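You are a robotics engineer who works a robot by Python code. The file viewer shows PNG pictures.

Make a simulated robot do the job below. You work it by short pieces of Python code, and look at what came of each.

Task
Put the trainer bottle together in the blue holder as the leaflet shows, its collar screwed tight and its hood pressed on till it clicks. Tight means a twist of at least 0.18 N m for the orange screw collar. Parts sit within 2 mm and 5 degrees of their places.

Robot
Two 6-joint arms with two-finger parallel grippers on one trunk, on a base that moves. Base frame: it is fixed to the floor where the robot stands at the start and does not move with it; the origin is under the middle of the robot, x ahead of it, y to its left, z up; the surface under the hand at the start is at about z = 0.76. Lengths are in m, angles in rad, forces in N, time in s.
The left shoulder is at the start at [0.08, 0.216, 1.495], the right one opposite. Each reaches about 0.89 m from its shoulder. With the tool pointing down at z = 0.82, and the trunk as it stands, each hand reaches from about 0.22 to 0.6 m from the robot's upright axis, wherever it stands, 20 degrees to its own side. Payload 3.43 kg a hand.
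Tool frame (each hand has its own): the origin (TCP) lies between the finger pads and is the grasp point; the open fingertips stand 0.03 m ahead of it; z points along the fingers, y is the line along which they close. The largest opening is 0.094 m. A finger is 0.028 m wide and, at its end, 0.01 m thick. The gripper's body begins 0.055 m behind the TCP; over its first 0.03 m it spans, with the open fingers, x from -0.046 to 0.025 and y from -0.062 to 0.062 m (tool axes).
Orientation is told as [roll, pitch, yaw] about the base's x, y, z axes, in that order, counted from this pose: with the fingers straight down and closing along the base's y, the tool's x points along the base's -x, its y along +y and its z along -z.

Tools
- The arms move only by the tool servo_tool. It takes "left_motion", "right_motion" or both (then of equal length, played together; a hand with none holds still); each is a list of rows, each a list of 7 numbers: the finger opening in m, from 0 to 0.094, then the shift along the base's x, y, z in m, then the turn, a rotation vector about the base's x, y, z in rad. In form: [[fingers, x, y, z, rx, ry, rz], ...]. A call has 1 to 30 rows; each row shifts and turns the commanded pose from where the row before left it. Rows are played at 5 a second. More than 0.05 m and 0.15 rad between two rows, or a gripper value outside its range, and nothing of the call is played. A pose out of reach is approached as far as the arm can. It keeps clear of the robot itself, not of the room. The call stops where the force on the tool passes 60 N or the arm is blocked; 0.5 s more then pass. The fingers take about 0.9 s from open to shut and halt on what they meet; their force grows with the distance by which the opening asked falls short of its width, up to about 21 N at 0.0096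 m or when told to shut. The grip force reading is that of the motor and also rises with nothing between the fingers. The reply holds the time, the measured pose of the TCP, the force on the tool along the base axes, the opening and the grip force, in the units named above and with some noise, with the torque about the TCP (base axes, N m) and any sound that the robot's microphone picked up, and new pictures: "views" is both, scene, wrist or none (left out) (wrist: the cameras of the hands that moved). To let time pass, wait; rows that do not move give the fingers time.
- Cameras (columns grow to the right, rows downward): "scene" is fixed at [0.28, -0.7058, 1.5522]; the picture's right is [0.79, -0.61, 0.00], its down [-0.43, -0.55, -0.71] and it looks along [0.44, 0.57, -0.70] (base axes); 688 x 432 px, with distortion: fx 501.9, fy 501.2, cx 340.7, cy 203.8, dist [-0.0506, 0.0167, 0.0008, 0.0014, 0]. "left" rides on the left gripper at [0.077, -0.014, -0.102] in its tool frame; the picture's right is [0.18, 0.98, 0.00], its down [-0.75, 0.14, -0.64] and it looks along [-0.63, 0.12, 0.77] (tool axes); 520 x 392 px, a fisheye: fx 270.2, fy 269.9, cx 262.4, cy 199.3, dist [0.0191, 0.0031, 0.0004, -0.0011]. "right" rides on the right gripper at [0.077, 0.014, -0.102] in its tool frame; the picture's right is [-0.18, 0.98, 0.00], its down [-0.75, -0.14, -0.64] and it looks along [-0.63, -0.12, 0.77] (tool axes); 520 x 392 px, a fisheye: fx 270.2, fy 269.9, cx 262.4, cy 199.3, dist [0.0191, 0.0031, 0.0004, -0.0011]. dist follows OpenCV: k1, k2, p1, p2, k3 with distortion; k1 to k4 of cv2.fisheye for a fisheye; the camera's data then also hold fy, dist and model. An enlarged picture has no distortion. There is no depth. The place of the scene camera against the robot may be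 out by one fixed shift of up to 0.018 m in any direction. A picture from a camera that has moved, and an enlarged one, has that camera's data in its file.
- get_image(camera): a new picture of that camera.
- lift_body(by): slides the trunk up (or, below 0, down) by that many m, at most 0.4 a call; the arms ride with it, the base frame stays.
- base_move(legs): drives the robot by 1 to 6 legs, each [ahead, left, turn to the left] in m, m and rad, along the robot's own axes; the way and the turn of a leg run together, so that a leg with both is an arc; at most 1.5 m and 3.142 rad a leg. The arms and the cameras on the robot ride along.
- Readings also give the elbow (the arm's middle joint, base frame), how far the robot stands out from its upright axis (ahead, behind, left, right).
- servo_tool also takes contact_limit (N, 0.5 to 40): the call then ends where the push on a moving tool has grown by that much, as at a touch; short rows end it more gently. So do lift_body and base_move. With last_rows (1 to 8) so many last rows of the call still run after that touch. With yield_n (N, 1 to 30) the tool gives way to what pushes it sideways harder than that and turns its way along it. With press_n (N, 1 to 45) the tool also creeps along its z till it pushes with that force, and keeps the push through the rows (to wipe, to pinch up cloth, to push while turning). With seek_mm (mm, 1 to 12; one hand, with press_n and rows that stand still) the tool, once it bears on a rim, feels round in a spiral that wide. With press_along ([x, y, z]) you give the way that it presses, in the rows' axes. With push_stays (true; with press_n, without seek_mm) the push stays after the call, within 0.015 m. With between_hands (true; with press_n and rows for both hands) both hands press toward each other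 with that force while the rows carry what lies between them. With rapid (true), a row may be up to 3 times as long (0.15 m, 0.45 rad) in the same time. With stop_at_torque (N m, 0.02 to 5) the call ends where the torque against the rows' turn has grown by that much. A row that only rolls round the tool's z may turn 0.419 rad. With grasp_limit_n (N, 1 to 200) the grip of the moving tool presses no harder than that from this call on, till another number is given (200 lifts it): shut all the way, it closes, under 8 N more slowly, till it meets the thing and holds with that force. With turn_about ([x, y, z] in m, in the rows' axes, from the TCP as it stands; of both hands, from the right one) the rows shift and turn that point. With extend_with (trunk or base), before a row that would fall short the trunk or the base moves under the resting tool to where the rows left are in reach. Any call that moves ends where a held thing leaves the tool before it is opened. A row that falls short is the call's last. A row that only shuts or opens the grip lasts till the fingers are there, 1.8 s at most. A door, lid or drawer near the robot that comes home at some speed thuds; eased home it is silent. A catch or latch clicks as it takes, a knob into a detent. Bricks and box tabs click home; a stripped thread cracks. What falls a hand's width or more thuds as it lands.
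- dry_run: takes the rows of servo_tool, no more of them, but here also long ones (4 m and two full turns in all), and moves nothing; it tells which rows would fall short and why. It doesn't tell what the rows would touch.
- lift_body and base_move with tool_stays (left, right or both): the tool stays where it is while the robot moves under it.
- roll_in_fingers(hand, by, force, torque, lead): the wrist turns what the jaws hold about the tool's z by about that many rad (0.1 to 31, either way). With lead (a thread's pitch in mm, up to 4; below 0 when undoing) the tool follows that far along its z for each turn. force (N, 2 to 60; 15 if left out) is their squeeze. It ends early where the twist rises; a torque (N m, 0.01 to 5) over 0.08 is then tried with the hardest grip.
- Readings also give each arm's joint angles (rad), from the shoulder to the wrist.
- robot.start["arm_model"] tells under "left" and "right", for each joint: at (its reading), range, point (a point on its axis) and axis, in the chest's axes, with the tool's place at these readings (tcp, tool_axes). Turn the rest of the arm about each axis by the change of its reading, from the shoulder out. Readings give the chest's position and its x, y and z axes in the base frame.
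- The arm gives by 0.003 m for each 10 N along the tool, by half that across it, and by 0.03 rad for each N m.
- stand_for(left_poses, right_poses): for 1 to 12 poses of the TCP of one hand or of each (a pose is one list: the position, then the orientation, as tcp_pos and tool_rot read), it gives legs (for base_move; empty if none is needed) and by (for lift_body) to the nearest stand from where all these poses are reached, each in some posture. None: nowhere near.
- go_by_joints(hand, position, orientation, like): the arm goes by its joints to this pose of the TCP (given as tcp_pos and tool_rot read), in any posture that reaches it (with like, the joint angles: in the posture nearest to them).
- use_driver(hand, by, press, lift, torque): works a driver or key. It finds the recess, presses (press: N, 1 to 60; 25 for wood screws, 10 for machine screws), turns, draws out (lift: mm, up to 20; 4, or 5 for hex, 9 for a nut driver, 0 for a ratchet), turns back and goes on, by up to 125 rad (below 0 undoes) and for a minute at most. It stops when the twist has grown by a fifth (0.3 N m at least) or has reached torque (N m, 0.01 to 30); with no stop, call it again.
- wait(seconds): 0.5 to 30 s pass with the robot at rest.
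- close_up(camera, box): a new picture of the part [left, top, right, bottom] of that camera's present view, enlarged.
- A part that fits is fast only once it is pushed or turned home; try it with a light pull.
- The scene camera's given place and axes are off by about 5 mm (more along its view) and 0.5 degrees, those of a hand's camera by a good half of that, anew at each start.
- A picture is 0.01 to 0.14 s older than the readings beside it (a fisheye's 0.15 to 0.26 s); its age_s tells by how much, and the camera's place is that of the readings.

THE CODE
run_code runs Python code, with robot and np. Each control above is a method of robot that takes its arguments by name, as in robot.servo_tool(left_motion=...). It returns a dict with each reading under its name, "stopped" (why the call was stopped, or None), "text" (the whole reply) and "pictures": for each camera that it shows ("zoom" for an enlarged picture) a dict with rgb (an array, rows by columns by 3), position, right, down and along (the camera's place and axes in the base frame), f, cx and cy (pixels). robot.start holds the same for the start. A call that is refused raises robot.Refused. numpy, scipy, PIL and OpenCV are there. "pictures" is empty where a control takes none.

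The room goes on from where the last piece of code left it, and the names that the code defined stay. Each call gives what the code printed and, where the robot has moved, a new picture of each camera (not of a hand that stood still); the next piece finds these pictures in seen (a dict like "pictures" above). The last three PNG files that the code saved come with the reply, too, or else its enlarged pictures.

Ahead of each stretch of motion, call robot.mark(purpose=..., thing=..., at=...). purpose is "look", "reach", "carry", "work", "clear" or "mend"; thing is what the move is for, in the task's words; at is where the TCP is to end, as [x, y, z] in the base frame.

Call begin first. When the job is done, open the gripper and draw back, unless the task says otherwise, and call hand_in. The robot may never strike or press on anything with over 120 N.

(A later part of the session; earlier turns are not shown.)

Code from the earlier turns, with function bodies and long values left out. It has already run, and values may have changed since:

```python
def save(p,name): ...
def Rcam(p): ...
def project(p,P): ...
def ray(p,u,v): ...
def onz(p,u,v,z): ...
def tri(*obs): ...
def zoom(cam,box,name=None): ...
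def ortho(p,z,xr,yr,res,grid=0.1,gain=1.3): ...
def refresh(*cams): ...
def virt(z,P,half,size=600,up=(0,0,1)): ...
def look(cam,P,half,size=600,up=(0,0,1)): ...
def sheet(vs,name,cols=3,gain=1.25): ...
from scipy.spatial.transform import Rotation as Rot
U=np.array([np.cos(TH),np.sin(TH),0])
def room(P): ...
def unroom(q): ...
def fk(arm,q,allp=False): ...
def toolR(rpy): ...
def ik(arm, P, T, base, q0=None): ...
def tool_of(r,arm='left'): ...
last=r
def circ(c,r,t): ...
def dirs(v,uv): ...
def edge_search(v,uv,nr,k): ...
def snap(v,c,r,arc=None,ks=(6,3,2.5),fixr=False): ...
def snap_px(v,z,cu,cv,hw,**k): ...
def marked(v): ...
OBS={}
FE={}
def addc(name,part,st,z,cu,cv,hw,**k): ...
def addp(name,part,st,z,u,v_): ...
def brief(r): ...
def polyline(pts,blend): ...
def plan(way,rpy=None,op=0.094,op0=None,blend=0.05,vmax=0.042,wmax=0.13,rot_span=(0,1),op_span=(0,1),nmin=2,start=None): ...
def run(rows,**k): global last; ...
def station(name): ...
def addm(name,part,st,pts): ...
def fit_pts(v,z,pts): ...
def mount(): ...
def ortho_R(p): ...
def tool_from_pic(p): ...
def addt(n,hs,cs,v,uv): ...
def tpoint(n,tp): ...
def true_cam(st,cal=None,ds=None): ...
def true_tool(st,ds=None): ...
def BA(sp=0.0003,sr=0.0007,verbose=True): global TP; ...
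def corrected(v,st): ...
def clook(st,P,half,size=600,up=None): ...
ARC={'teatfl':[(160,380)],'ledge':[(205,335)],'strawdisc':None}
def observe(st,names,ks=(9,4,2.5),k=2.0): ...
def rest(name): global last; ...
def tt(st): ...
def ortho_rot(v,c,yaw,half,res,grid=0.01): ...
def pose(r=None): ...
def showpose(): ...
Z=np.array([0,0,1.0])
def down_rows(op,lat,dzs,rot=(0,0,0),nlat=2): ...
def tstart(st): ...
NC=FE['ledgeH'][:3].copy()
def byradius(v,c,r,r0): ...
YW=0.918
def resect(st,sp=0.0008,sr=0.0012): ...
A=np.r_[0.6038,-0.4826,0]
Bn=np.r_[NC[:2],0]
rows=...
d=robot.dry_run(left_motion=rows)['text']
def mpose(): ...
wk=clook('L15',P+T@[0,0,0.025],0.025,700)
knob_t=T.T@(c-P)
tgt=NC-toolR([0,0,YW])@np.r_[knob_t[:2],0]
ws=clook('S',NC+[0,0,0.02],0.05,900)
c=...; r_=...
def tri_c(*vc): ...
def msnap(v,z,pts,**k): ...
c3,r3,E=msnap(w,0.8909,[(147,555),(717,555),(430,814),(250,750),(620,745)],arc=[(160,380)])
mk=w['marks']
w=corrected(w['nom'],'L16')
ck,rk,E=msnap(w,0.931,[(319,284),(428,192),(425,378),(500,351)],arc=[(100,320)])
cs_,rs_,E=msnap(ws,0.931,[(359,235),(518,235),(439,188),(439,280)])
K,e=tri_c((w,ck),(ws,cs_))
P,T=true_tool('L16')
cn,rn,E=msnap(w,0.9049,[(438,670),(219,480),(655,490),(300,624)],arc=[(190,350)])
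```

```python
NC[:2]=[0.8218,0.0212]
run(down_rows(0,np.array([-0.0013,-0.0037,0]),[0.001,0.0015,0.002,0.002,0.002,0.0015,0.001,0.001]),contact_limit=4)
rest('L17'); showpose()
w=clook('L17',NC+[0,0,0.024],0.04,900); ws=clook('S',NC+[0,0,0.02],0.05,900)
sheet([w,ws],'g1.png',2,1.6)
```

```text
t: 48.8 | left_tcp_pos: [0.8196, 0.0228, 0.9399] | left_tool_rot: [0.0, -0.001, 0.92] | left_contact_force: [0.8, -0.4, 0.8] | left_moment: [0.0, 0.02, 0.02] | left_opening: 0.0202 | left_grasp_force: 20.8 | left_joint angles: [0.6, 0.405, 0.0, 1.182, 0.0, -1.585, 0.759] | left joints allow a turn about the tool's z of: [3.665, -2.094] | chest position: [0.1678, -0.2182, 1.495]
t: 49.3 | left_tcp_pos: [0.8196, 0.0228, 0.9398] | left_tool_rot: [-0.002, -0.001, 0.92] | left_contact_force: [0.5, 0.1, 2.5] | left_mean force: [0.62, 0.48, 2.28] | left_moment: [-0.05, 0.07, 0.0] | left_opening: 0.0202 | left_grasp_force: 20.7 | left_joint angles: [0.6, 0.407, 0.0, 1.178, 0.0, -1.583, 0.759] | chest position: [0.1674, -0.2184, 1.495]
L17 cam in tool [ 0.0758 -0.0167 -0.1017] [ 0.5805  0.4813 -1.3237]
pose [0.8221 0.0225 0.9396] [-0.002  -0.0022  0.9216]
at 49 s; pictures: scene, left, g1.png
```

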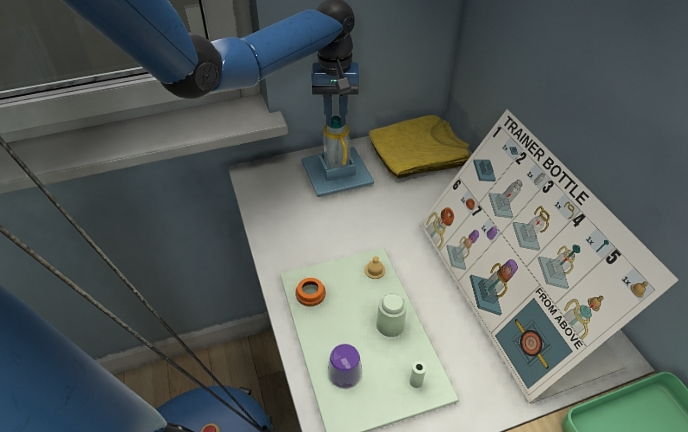

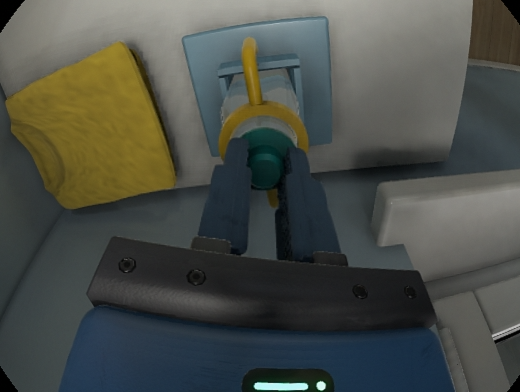

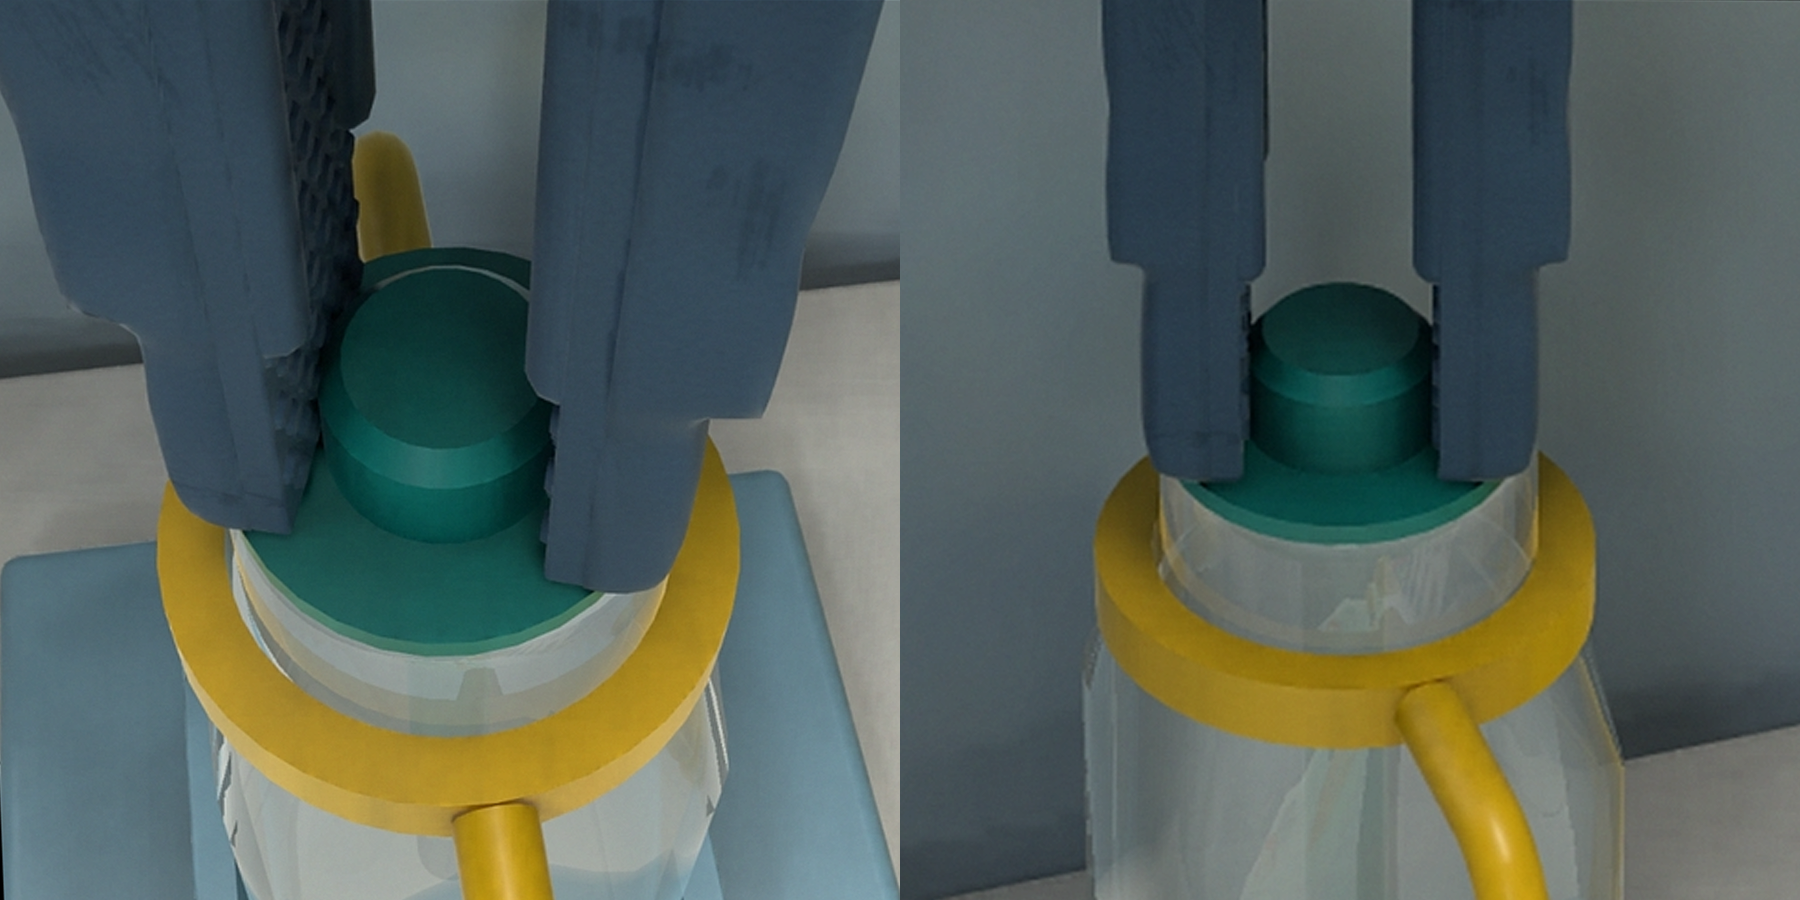

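```python
P,R_=mpose(); TC=FE['teattop'][:3].copy(); print(TC,FE['teatfl'])
robot.mark(purpose='clear',thing='straw',at=[float(P[0]),float(P[1]),0.98])
run([[0.05,0,0,0,0,0,0]]); station('L18')
w=clook('L18',NC+[0,0,0.024],0.04,900); ws=clook('S',NC+[0,0,0.02],0.05,900)
robot.mark(purpose='reach',thing='teat',at=[float(TC[0]),float(TC[1]),0.802])
rows=plan([np.r_[P[:2],0.985],np.r_[TC[:2],0.955],np.r_[TC[:2],0.83]],[0,0,YW],op=0.05,blend=[0.025,0.08],start=mpose())
d=robot.dry_run(left_motion=rows)['text']; print(len(rows),d)
if 'every row' in d:
    run(rows); rest('L19'); showpose()
    ims=observe('L19',['teattop','teatfl','collarin'],ks=(10,4,2.5),k=1.8)
    ws2=clook('S',NC+[0,0,0.02],0.05,900)
    sheet([w,ws2],'g1.png',2,1.6)
    sheet(ims,'g2.png',3,1.2)
```

```text
[ 0.6988 -0.2649  0.8079] [ 0.6988 -0.2649  0.7695  0.0205]
t: 50.3 | left_tcp_pos: [0.8224, 0.0219, 0.9378] | left_tool_rot: [0.0, 0.001, 0.92] | left_contact_force: [-0.4, 0.3, 0.3] | left_mean force: [0.0, 0.01, 1.41] | left_moment: [-0.03, -0.01, 0.05] | left_opening: 0.0504 | left_grasp_force: 0.0 | left_joint angles: [0.6, 0.407, 0.0, 1.175, 0.0, -1.581, 0.759] | left joints allow a turn about the tool's z of: [3.665, -2.094] | chest position: [0.1681, -0.2182, 1.4949]
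L18 cam in tool [ 0.0785 -0.0127 -0.1018] [ 0.5801  0.4835 -1.3259]
14 every row is in reach
t: 53.6 | left_tcp_pos: [0.698, -0.2651, 0.8312] | left_tool_rot: [0.0, -0.001, 0.92] | left_contact_force: [-0.7, -0.8, 0.3] | left_moment: [-0.02, 0.0, -0.03] | left_opening: 0.0504 | left_grasp_force: 0.0 | left_joint angles: [-0.079, 0.244, 0.0, 1.07, -0.002, -1.312, 1.438] | left joints allow a turn about the tool's z of: [4.363, -1.571] | chest position: [0.1678, -0.2183, 1.495]
t: 54.1 | left_tcp_pos: [0.6979, -0.2648, 0.8312] | left_tool_rot: [0.0, -0.001, 0.92] | left_contact_force: [-0.5, 0.3, 0.1] | left_mean force: [-0.05, 0.55, 0.01] | left_moment: [-0.01, 0.03, 0.0] | left_opening: 0.0504 | left_grasp_force: 0.0 | left_joint angles: [-0.079, 0.243, 0.0, 1.072, 0.0, -1.314, 1.438] | chest position: [0.1679, -0.2184, 1.4949]
L19 cam in tool [ 0.0778 -0.0149 -0.1003] [ 0.5806  0.4799 -1.3246]
pose [ 0.6977 -0.2656  0.8295] [ 0.0011 -0.0011  0.9213]
teattop L19 [-0.59  0.22  0.  ] -0.0 162
teatfl L19 [-1.06 -0.6   0.  ] -0.04 101
collarin L19 [-0.54  0.16  0.  ] 0.01 180
at 54 s; pictures: scene, left, g1.png, g2.png
```

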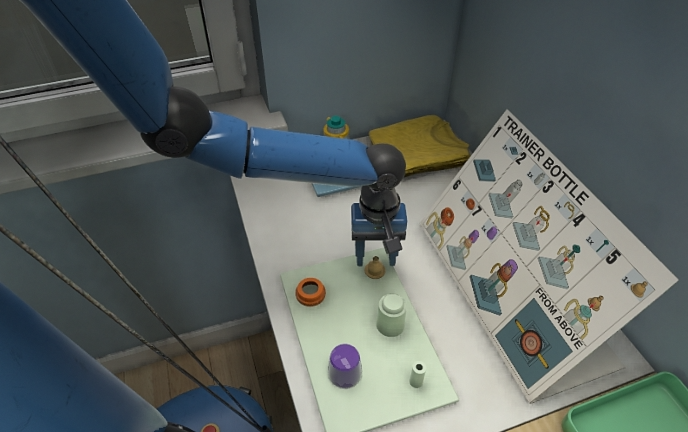

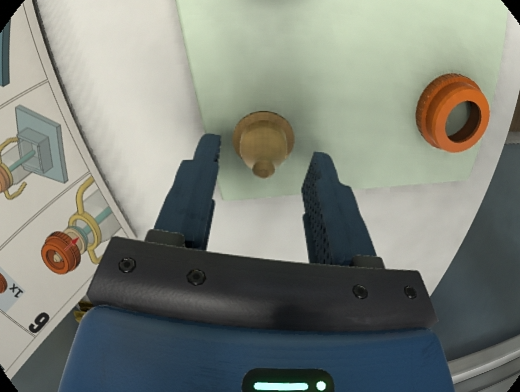

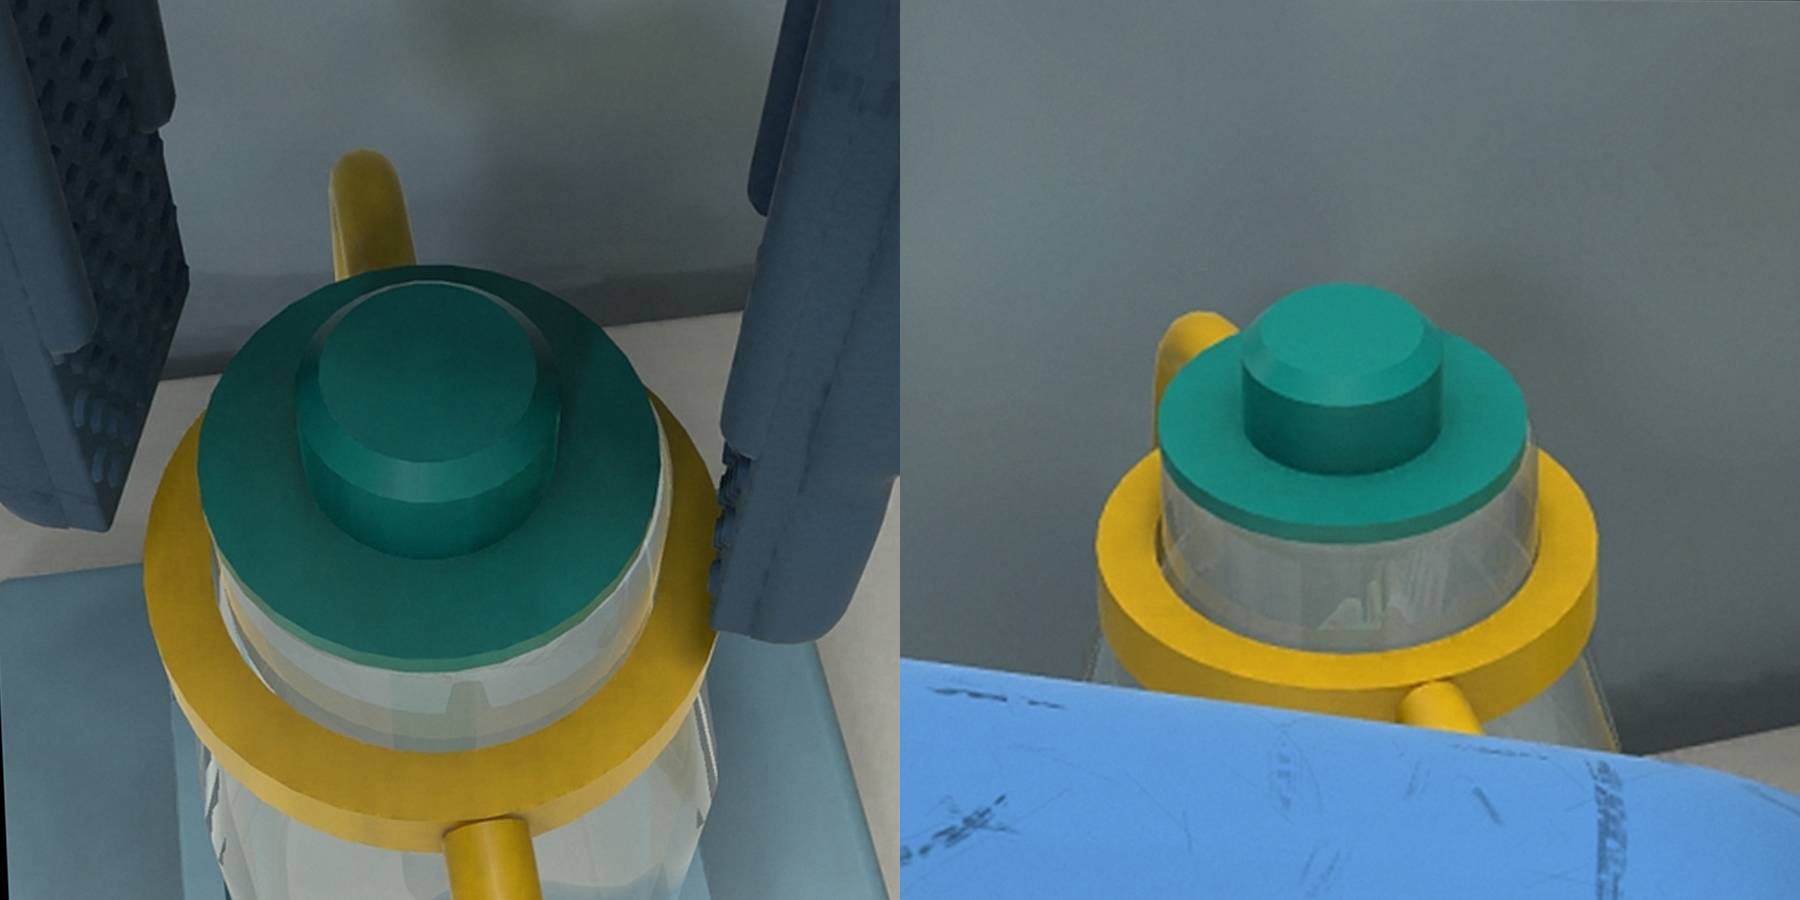

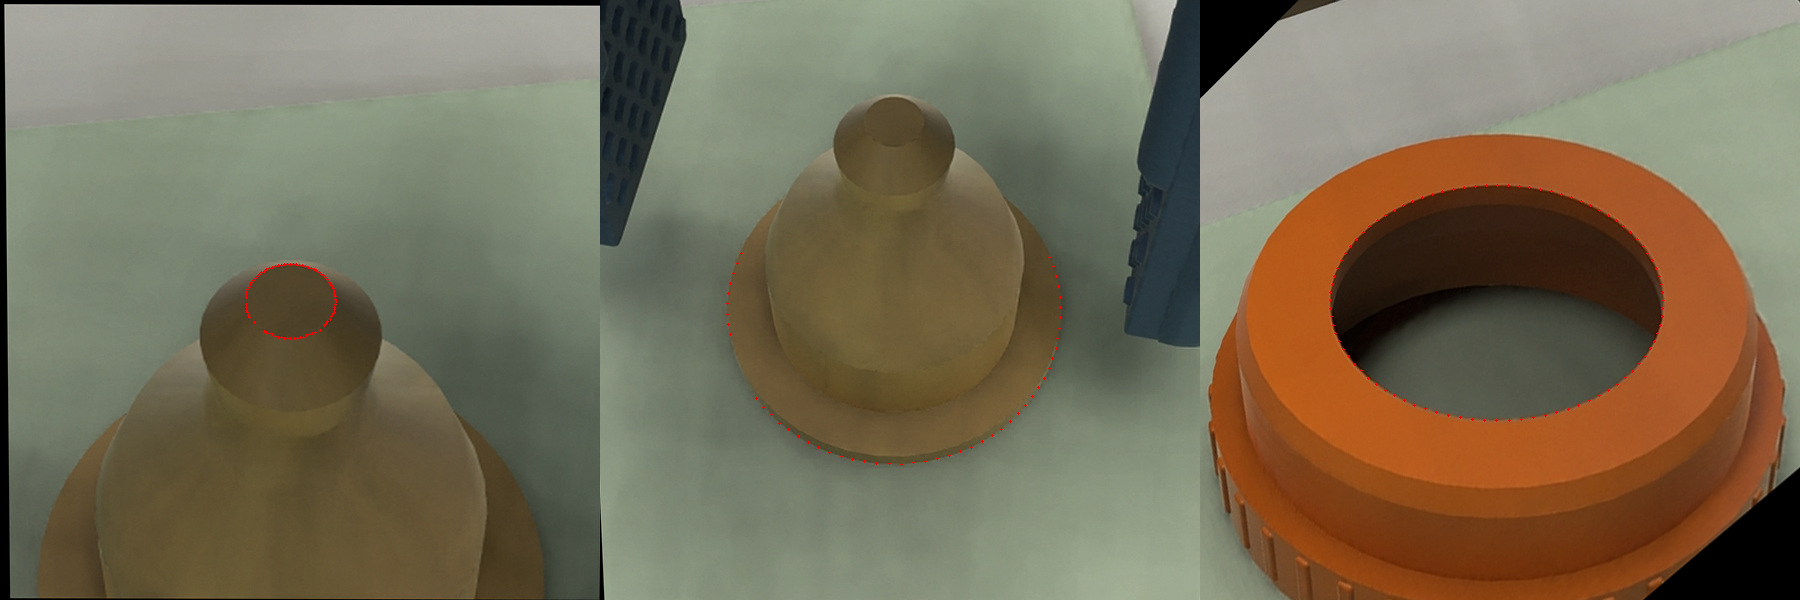

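```python
c3,r3,E=snap(ws2,FE['ringH'][:3],0.028,arc=[(150,390)]); print('ring S',c3,r3); FE['ringH'][:2]=c3[:2]
c3,r3,E=msnap(w,0.8909,[(144,570),(724,570),(432,822),(240,752)],arc=[(150,335)]); OBS['ringH','L18']=('c',dirs(w['nom'],E)); resect('L18'); mk=w['marks']; w=corrected(w['nom'],'L18'); w['marks']=mk
ck,rk,E=msnap(w,0.919,[(319,372),(428,283),(428,462),(537,372)]); cs_,rs_,E=msnap(ws2,0.919,[(361,328),(523,328),(442,283),(442,375)]); KN,e=tri_c((w,ck),(ws2,cs_)); print('knob',KN,e,ck,cs_,rk,rs_)
ck,rk,E=msnap(w,0.907,[(198,455),(660,455),(428,264),(428,660)]); cs_,rs_,E=msnap(ws2,0.907,[(259,418),(627,418),(442,527)],arc=[(130,410)]); DK,e=tri_c((w,ck),(ws2,cs_)); print('disc',DK,e,ck,cs_,rk,rs_)
OBS.pop(('teatfl','L19')); resect('L19'); P,T=true_tool('L19'); print('teat in tool',T.T@(TC-P))
G=np.r_[TC[:2],FE['teatfl'][2]+0.0025+0.030]
run(plan([G],[0,0,YW],op=0.044,op0=0.05,vmax=0.012,start=tstart('L19')))
run([[0,0,0,0,0,0,0]]); station('L20'); observe('L20',['collarin'],ks=(16,4,2.5),k=2.5); resect('L20')
w=clook('L20',TC-[0,0,0.02],0.035,800); ws=clook('S',TC-[0,0,0.02],0.04,800)
sheet([w,ws],'g1.png',2,1.3)
```

```text
ring S [0.8212 0.0211 0.8909] 0.02796417020035597
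resect L18 [ 0.9  -0.08 -0.39 -0.1  -0.25 -0.14] 1.0 (array([0.8213, 0.0218, 0.9374]), array([-0.001 , -0.0012,  0.9188]))
knob [0.821  0.0217 0.9193] 0.17 [0.8211 0.0219 0.919 ] [0.8213 0.0219 0.919 ] 0.009007155482595976 0.008973449324320476
disc [0.821  0.0216 0.9073] 0.12 [0.8211 0.0218 0.907 ] [0.8213 0.0219 0.907 ] 0.020536652281981583 0.020472011638092886
resect L19 [ 0.52 -0.23  0.06 -0.05 -0.09 -0.36] 0.7 (array([ 0.6982, -0.2659,  0.8296]), array([ 0.001 , -0.0011,  0.921 ]))
teat in tool [-0.0011  0.0001  0.0216]
t: 55.2 | left_tcp_pos: [0.6985, -0.2645, 0.8025] | left_tool_rot: [0.001, 0.001, 0.92] | left_contact_force: [-0.3, 0.0, 0.6] | left_moment: [0.0, 0.03, 0.01] | left_opening: 0.0441 | left_grasp_force: 0.0 | left_joint angles: [-0.075, 0.291, 0.0, 0.906, -0.002, -1.197, 1.435] | left joints allow a turn about the tool's z of: [4.363, -1.571] | chest position: [0.1679, -0.2184, 1.495]
t: 56.4 | left_tcp_pos: [0.6985, -0.2645, 0.8027] | left_tool_rot: [0.001, 0.001, 0.915] | left_contact_force: [0.5, 0.5, 0.3] | left_mean force: [0.08, -0.28, 0.09] | left_moment: [-0.02, -0.03, 0.01] | left_opening: 0.0284 | left_grasp_force: 20.8 | left_joint angles: [-0.075, 0.29, 0.0, 0.908, -0.002, -1.199, 1.429] | left joints allow a turn about the tool's z of: [4.363, -1.571] | chest position: [0.1679, -0.2183, 1.4949]
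L20 cam in tool [ 0.0767 -0.0145 -0.1017] [ 0.581   0.4837 -1.3259]
collarin L20 [-0.14  1.05  0.  ] 0.05 180
resect L20 [-0.16 -0.66 -0.35 -0.2  -0.04  0.17] 0.6 (array([ 0.6989, -0.2648,  0.8023]), array([ 0.0007, -0.0016,  0.9141]))
at 56 s; pictures: scene, left, g1.png
```

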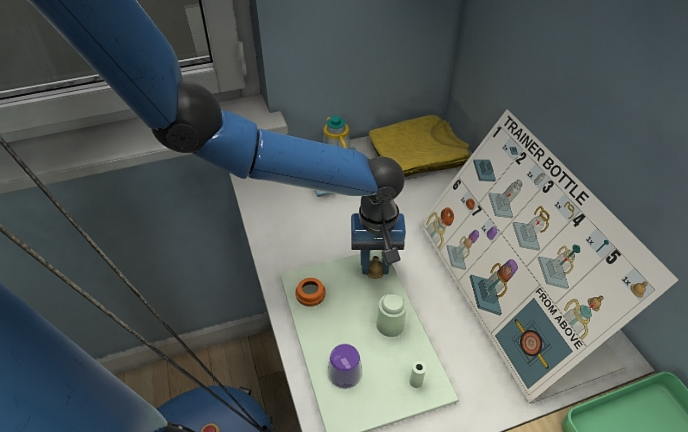

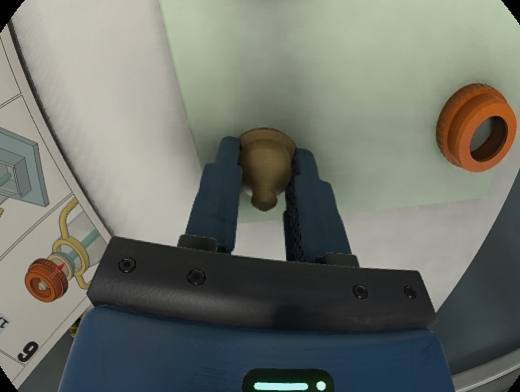

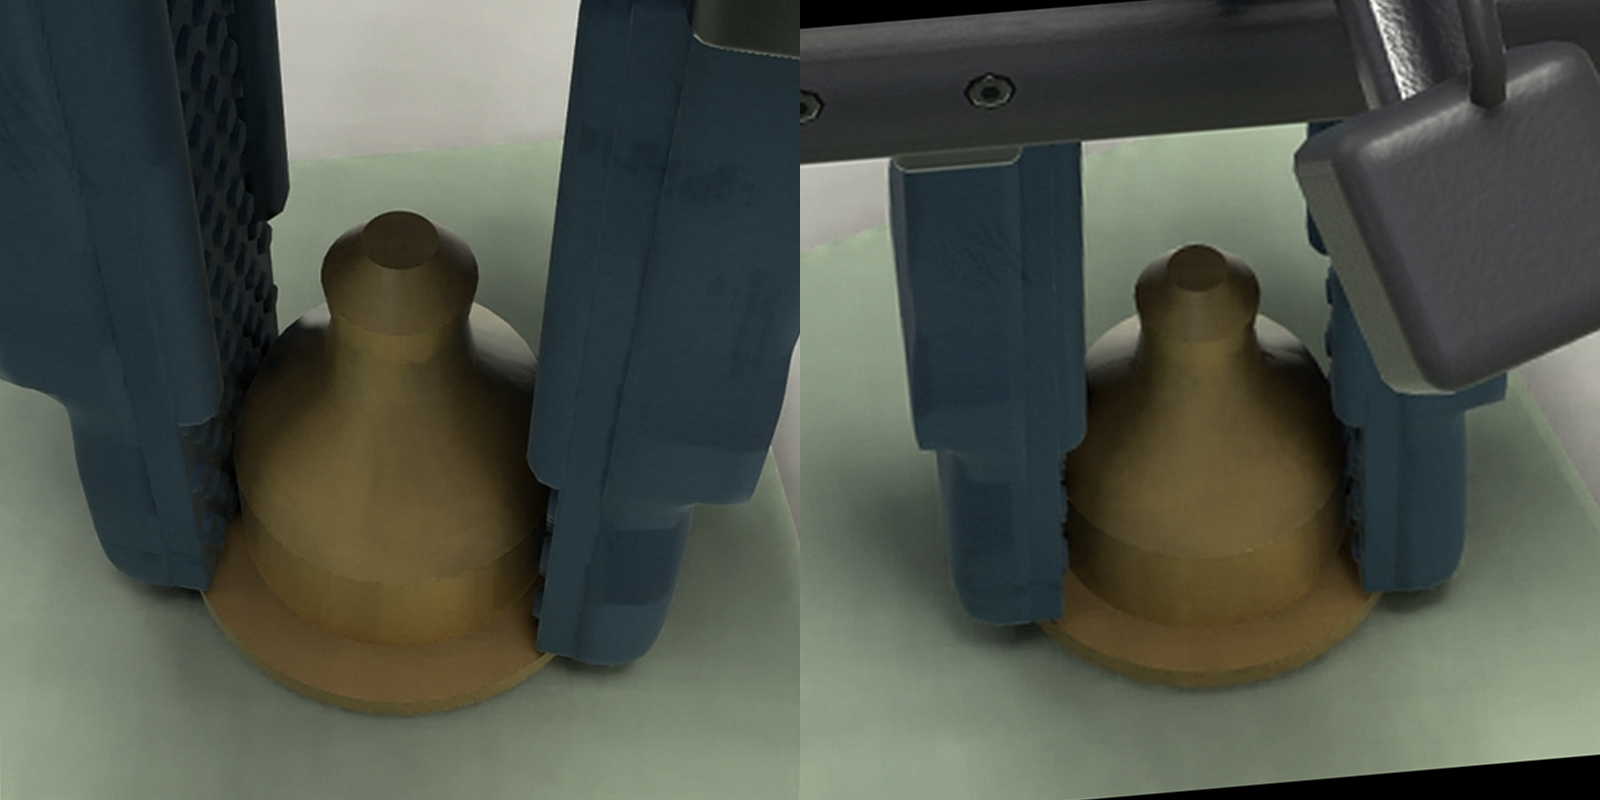

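```python
P,T=true_tool('L20')
ck,rk,E=msnap(w,TC[2],[(361,240),(438,240),(399,211),(399,269)]); teat_t=T.T@(ck-P); print('teat top in tool',teat_t)
AX=np.array([0.8215,0.0214,0])
tgt=AX-toolR([0,0,YW])@np.r_[teat_t[:2],0]
robot.mark(purpose='carry',thing='teat',at=[float(tgt[0]),float(tgt[1]),0.942])
rows=plan([np.r_[P[:2],0.96],np.r_[tgt[:2],0.995],np.r_[tgt[:2],0.959]],[0,0,YW],op=0,blend=[0.12,0.028],start=tstart('L20'))
d=robot.dry_run(left_motion=rows)['text']; print(len(rows),d)
if 'every row' in d:
    run(rows); rest('L21'); showpose()
    w=clook('L21',NC+[0,0,0.04],0.042,900); ws=clook('S',NC+[0,0,0.035],0.05,900)
    sheet([w,ws],'g1.png',2,1.6)
```

```text
teat top in tool [-0.0008  0.0002 -0.0056]
14 every row is in reach
t: 59.6 | left_tcp_pos: [0.8224, 0.0204, 0.9599] | left_tool_rot: [-0.004, 0.006, 0.92] | left_contact_force: [0.3, 0.4, 1.0] | left_moment: [-0.02, 0.04, 0.03] | left_opening: 0.0284 | left_grasp_force: 21.1 | left_joint angles: [0.602, 0.405, 0.0, 1.25, 0.007, -1.655, 0.759] | left joints allow a turn about the tool's z of: [3.665, -2.094] | chest position: [0.1678, -0.2186, 1.495]
t: 60.1 | left_tcp_pos: [0.8224, 0.0203, 0.9598] | left_tool_rot: [-0.004, 0.006, 0.92] | left_contact_force: [0.0, 0.0, 0.5] | left_mean force: [-0.11, 0.05, -0.01] | left_moment: [0.01, 0.03, -0.02] | left_opening: 0.0284 | left_grasp_force: 20.9 | left_joint angles: [0.602, 0.405, 0.0, 1.25, 0.007, -1.656, 0.759] | chest position: [0.168, -0.2183, 1.4949]
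L21 cam in tool [ 0.0767 -0.0141 -0.1015] [ 0.5818  0.4798 -1.3229]
pose [0.8221 0.021  0.9594] [-0.0025  0.005   0.9231]
at 60 s; pictures: scene, left, g1.png
```

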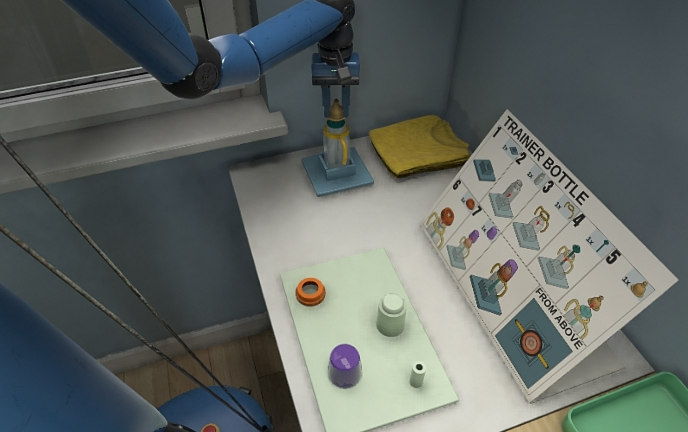

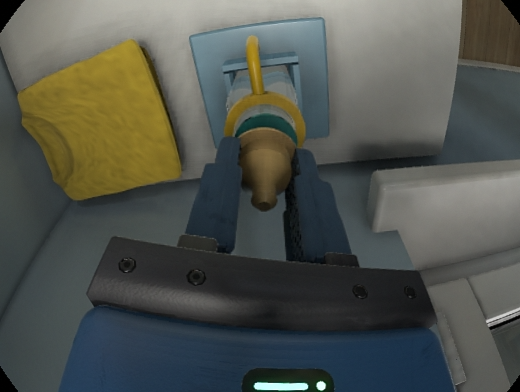

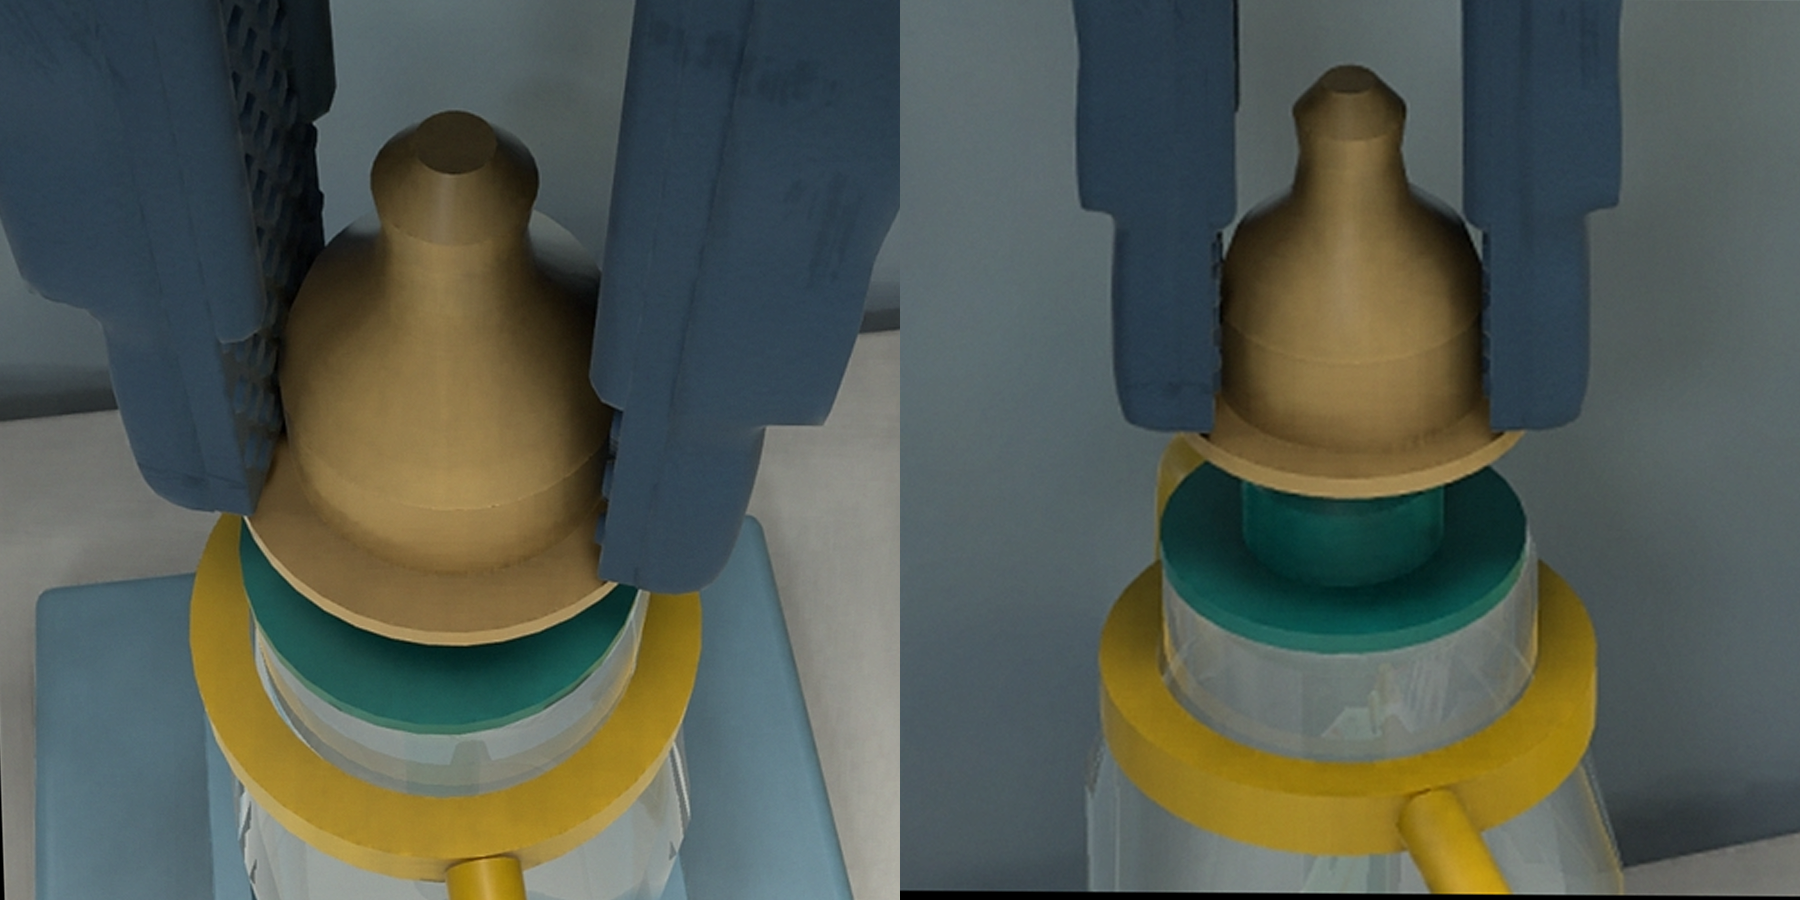

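```python
FE['discH']=np.r_[DK,0.0205]
def recorrect(w):
    mk=w.get('marks',[]); x=corrected(w['nom'],w['st']); x['marks']=mk; return x
c3,r3,E=msnap(w,0.8909,[(190,620),(702,620),(440,858),(270,793)],arc=[(150,365)]); OBS['ringH','L21']=('c',dirs(w['nom'],E)); print(c3,r3,len(E))
resect('L21'); w=recorrect(w); P,T=true_tool('L21')
ck,rk,E=msnap(w,0.965,[(414,143),(496,143),(455,111),(455,174)]); cs_,rs_,E=msnap(ws,0.965,[(423,79),(477,79),(450,65),(450,93)],ks=(2,)); K,e=tri_c((w,ck),(ws,cs_)); print('tip',K,e,T.T@(K-P))
c0=P+T@(teat_t+[0,0,0.0404])
ck,rk,E=snap(w,c0,0.0205,arc=[(205,325)],ks=(12,4,2.5),fixr=True); cs_,rs_,E=snap(ws,c0,0.0205,arc=[(205,335)],ks=(12,4,2.5),fixr=True); FL,e=tri_c((w,ck),(ws,cs_)); print('flange bottom',FL,e,ck,cs_,T.T@(FL-P))
sheet([marked(w),marked(ws)],'g1.png',2,1.4)
```

```text
[0.821  0.0205 0.8909] 0.02786555747844047 106
resect L21 [ 0.11  0.28  0.6   0.24 -0.09  0.  ] 1.0 (array([0.8222, 0.0213, 0.96  ]), array([-0.0024,  0.0048,  0.9231]))
tip [0.8222 0.0215 0.9664] 0.03 [-0.0001  0.     -0.0064]
flange bottom [0.822  0.021  0.9256] 0.07 [0.8222 0.0212 0.9252] [0.8224 0.0215 0.9252] [0.0002 0.     0.0344]
at 60 s; pictures: g1.png
```

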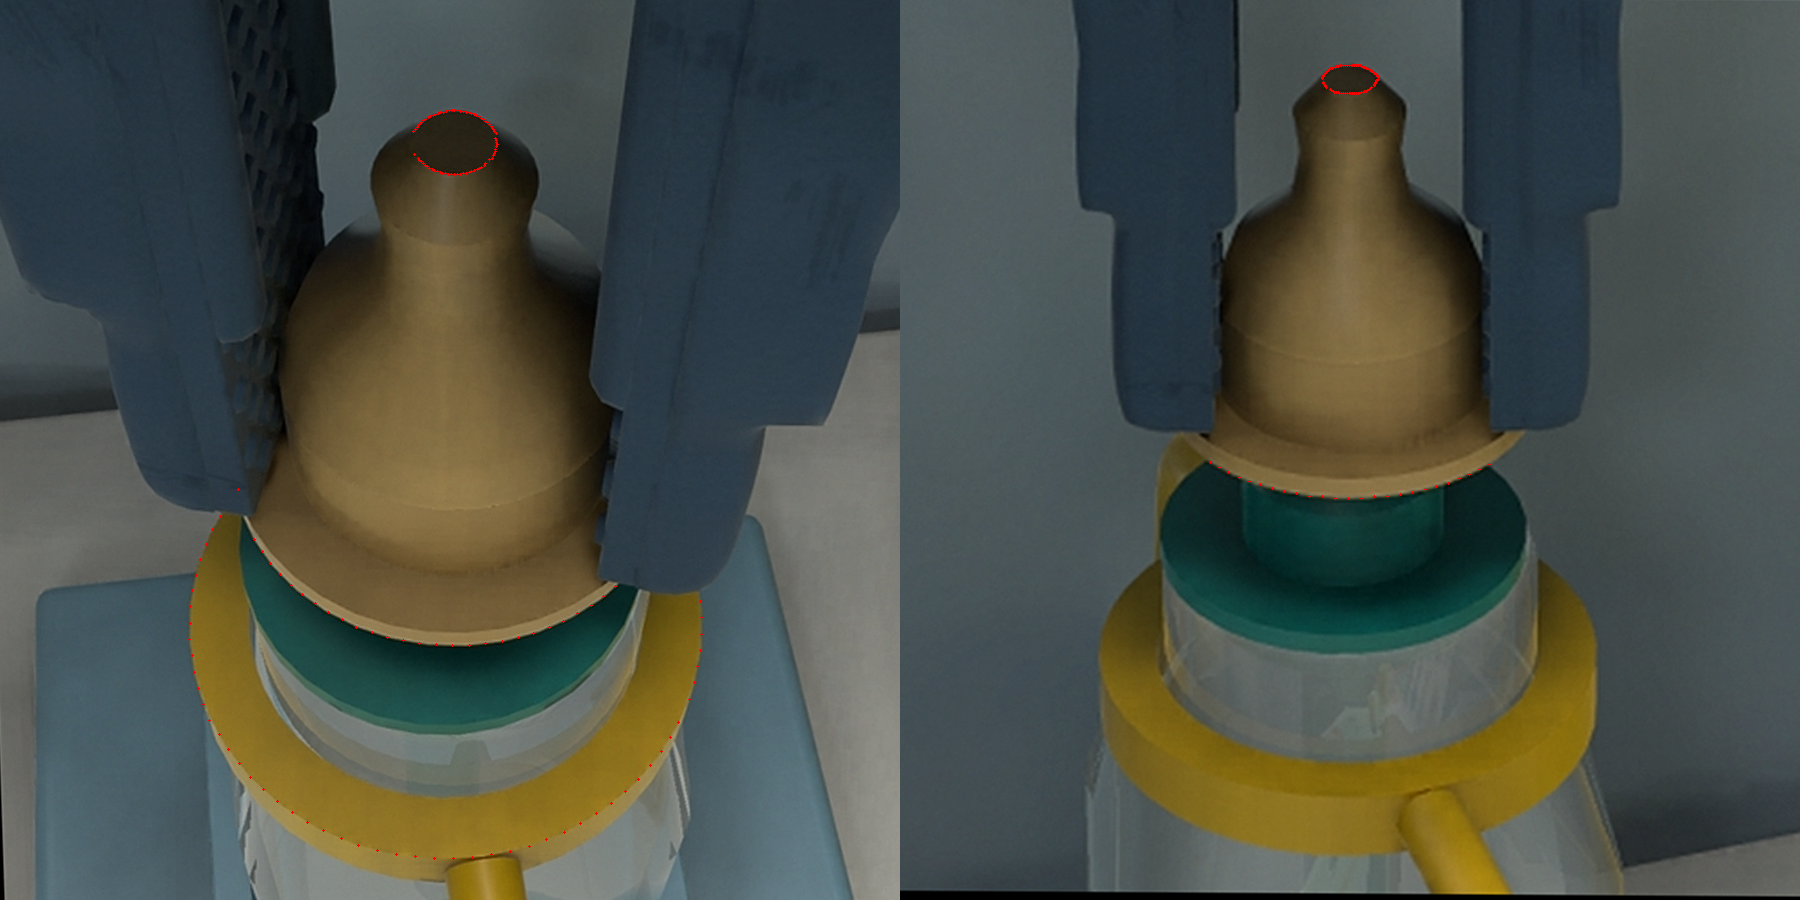

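```python
run(down_rows(0,np.array([-0.0002,0.0002,0]),[0.002,0.003,0.003,0.003,0.003,0.002,0.0015,0.001,0.001]),contact_limit=4)
rest('L22'); showpose()
w=clook('L22',NC+[0,0,0.035],0.042,900); ws=clook('S',NC+[0,0,0.035],0.05,900)
sheet([w,ws],'g1.png',2,1.6)
```

```text
t: 62.1 | left_tcp_pos: [0.8203, 0.0213, 0.9419] | left_tool_rot: [-0.005, 0.004, 0.92] | left_contact_force: [-0.2, -0.1, 3.4] | left_moment: [0.07, -0.02, -0.03] | left_opening: 0.0284 | left_grasp_force: 20.8 | left_joint angles: [0.602, 0.407, 0.0, 1.189, 0.007, -1.595, 0.759] | left joints allow a turn about the tool's z of: [3.665, -2.094] | chest position: [0.1676, -0.2185, 1.495]
t: 62.6 | left_tcp_pos: [0.8202, 0.0211, 0.9419] | left_tool_rot: [-0.004, 0.004, 0.92] | left_contact_force: [0.4, -0.3, 3.6] | left_mean force: [0.33, -0.43, 2.72] | left_moment: [0.04, 0.0, -0.03] | left_opening: 0.0284 | left_grasp_force: 21.0 | left_joint angles: [0.602, 0.405, 0.0, 1.19, 0.005, -1.595, 0.759] | chest position: [0.1676, -0.2185, 1.495]
L22 cam in tool [ 0.0768 -0.015  -0.1019] [ 0.5813  0.4822 -1.3225]
pose [0.8208 0.0212 0.942 ] [-0.0042  0.0016  0.9226]
at 63 s; pictures: scene, left, g1.png
```

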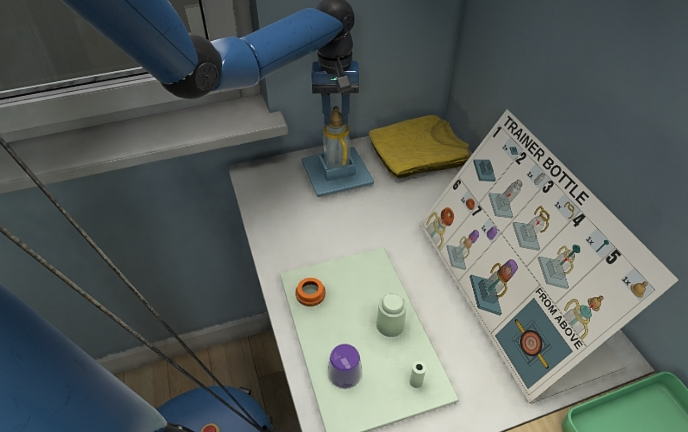

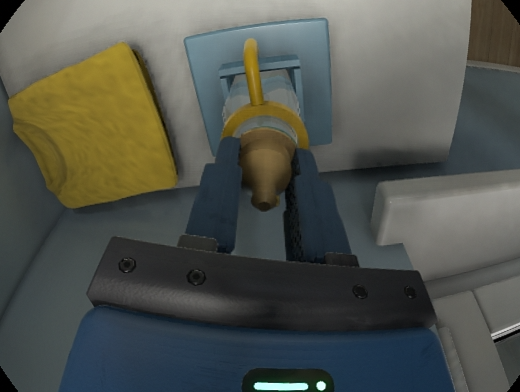

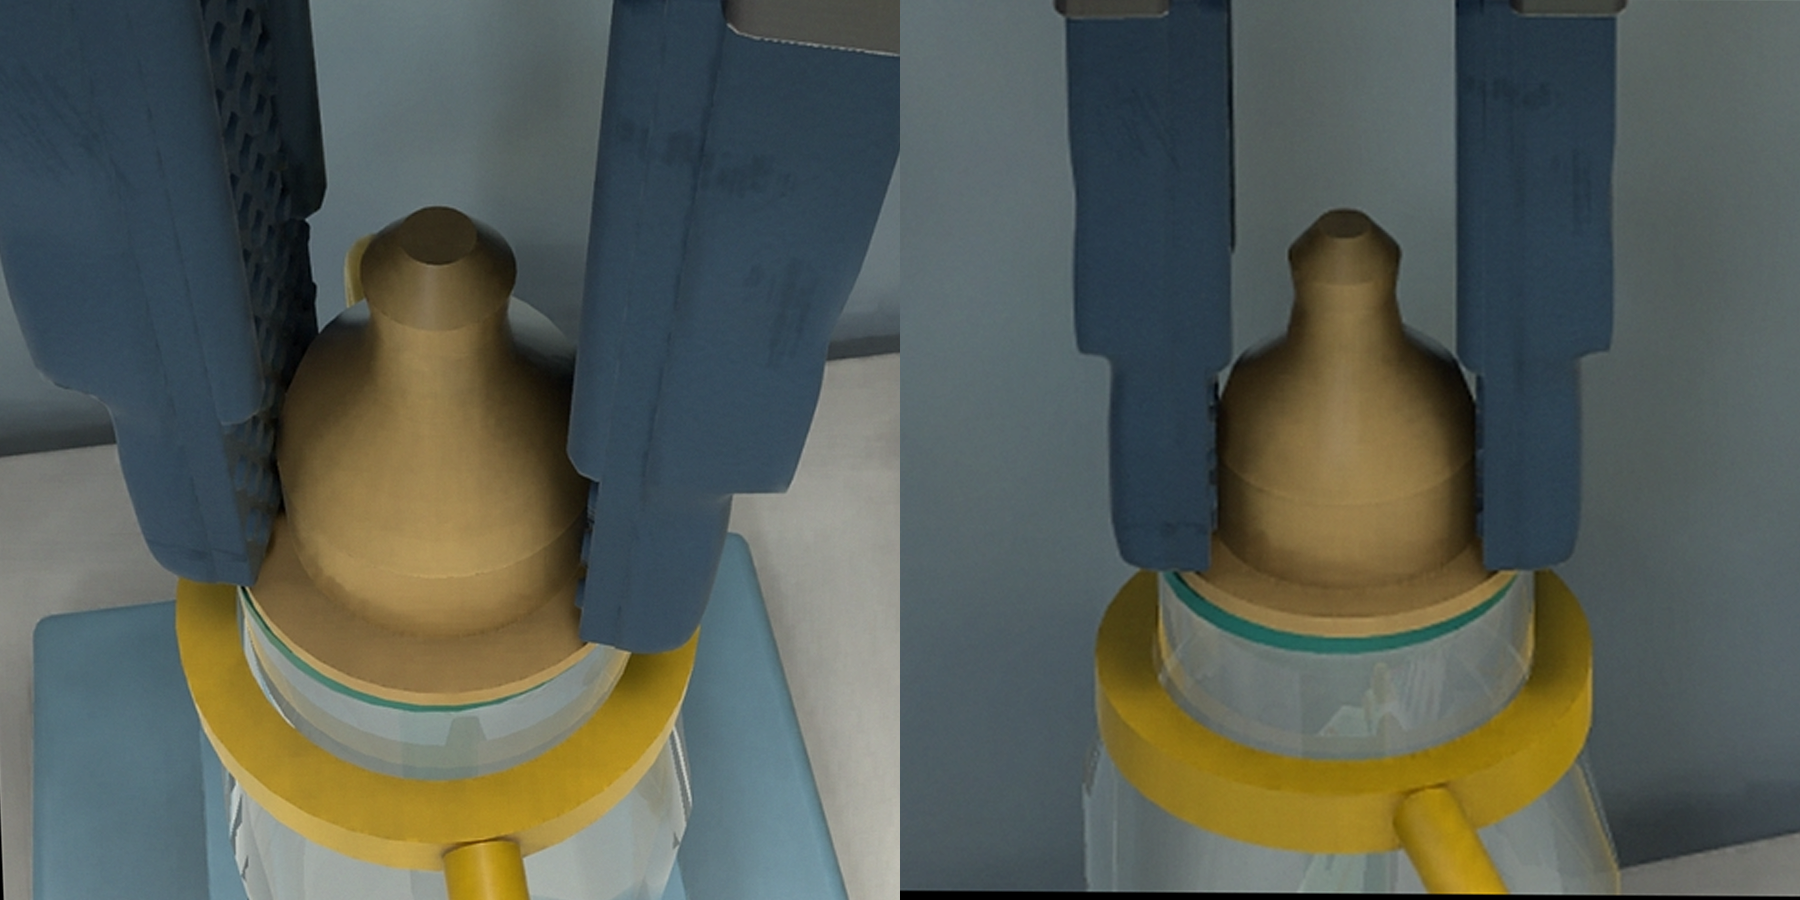

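```python
P,R_=mpose(); CC=FE['collarin'][:3].copy(); print(CC)
robot.mark(purpose='clear',thing='teat',at=[float(P[0]),float(P[1]),1.0])
run([[0.05,0,0,0,0,0,0]]); station('L23')
w=clook('L23',NC+[0,0,0.035],0.042,900)
robot.mark(purpose='reach',thing='orange screw collar',at=[float(CC[0]),float(CC[1]),0.807])
CY=1.85
rows=plan([np.r_[P[:2],1.005],np.r_[CC[:2],0.96],np.r_[CC[:2],0.83]],[0,0,CY],op=0.068,op0=0.05,op_span=(0,0.5),blend=[0.025,0.09],rot_span=(0.15,0.9),start=mpose())
d=robot.dry_run(left_motion=rows)['text']; print(len(rows),d)
if 'every row' in d:
    run(rows); rest('L24'); showpose()
    ims=observe('L24',['collarin'],ks=(16,4,2.5),k=2.2); resect('L24')
    ws2=clook('S',NC+[0,0,0.035],0.05,900)
    sheet([w,ws2],'g1.png',2,1.5)
    wc=clook('L24',CC,0.036,900); wcs=clook('S',CC,0.04,900)
    sheet([wc,wcs],'g2.png',2,1.4)
```

```text
[ 0.5664 -0.2337  0.7874]
t: 63.6 | left_tcp_pos: [0.8206, 0.0212, 0.9404] | left_tool_rot: [-0.004, 0.004, 0.92] | left_contact_force: [0.5, -0.3, 0.7] | left_mean force: [0.15, -0.2, 1.5] | left_moment: [0.0, 0.0, 0.03] | left_opening: 0.0496 | left_grasp_force: 0.1 | left_joint angles: [0.604, 0.405, 0.0, 1.185, 0.005, -1.59, 0.757] | left joints allow a turn about the tool's z of: [3.665, -2.094] | chest position: [0.1678, -0.2183, 1.4949]
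L23 cam in tool [ 0.0765 -0.0136 -0.1006] [ 0.5793  0.4804 -1.3258]
15 every row is in reach
t: 67.0 | left_tcp_pos: [0.5667, -0.2322, 0.83] | left_tool_rot: [-0.004, -0.003, 1.849] | left_contact_force: [0.2, 0.0, 1.0] | left_moment: [-0.02, 0.01, 0.0] | left_opening: 0.0661 | left_grasp_force: 0.0 | left_joint angles: [-0.206, -0.136, 0.0, 1.52, -0.003, -1.384, 2.494] | left joints allow a turn about the tool's z of: [5.411, -0.524] | chest position: [0.1679, -0.2184, 1.495]
t: 67.5 | left_tcp_pos: [0.5668, -0.2321, 0.8303] | left_tool_rot: [-0.004, -0.001, 1.849] | left_contact_force: [0.3, 0.4, -0.2] | left_mean force: [0.4, -0.07, -0.12] | left_moment: [0.01, 0.0, -0.01] | left_opening: 0.0661 | left_grasp_force: 0.1 | left_joint angles: [-0.206, -0.136, 0.0, 1.522, -0.003, -1.382, 2.492] | chest position: [0.1679, -0.2184, 1.4949]
L24 cam in tool [ 0.0779 -0.0142 -0.1011] [ 0.579   0.4816 -1.327 ]
pose [ 0.567  -0.2329  0.8294] [-0.0042 -0.001   1.8475]
collarin L24 [ 0.15 -0.07  0.  ] -0.06 177
resect L24 [-0.02 -0.16  0.42  0.03  0.07  0.02] 0.3 (array([ 0.567 , -0.2331,  0.8298]), array([-0.0041, -0.0011,  1.8475]))
at 67 s; pictures: scene, left, g1.png, g2.png
```

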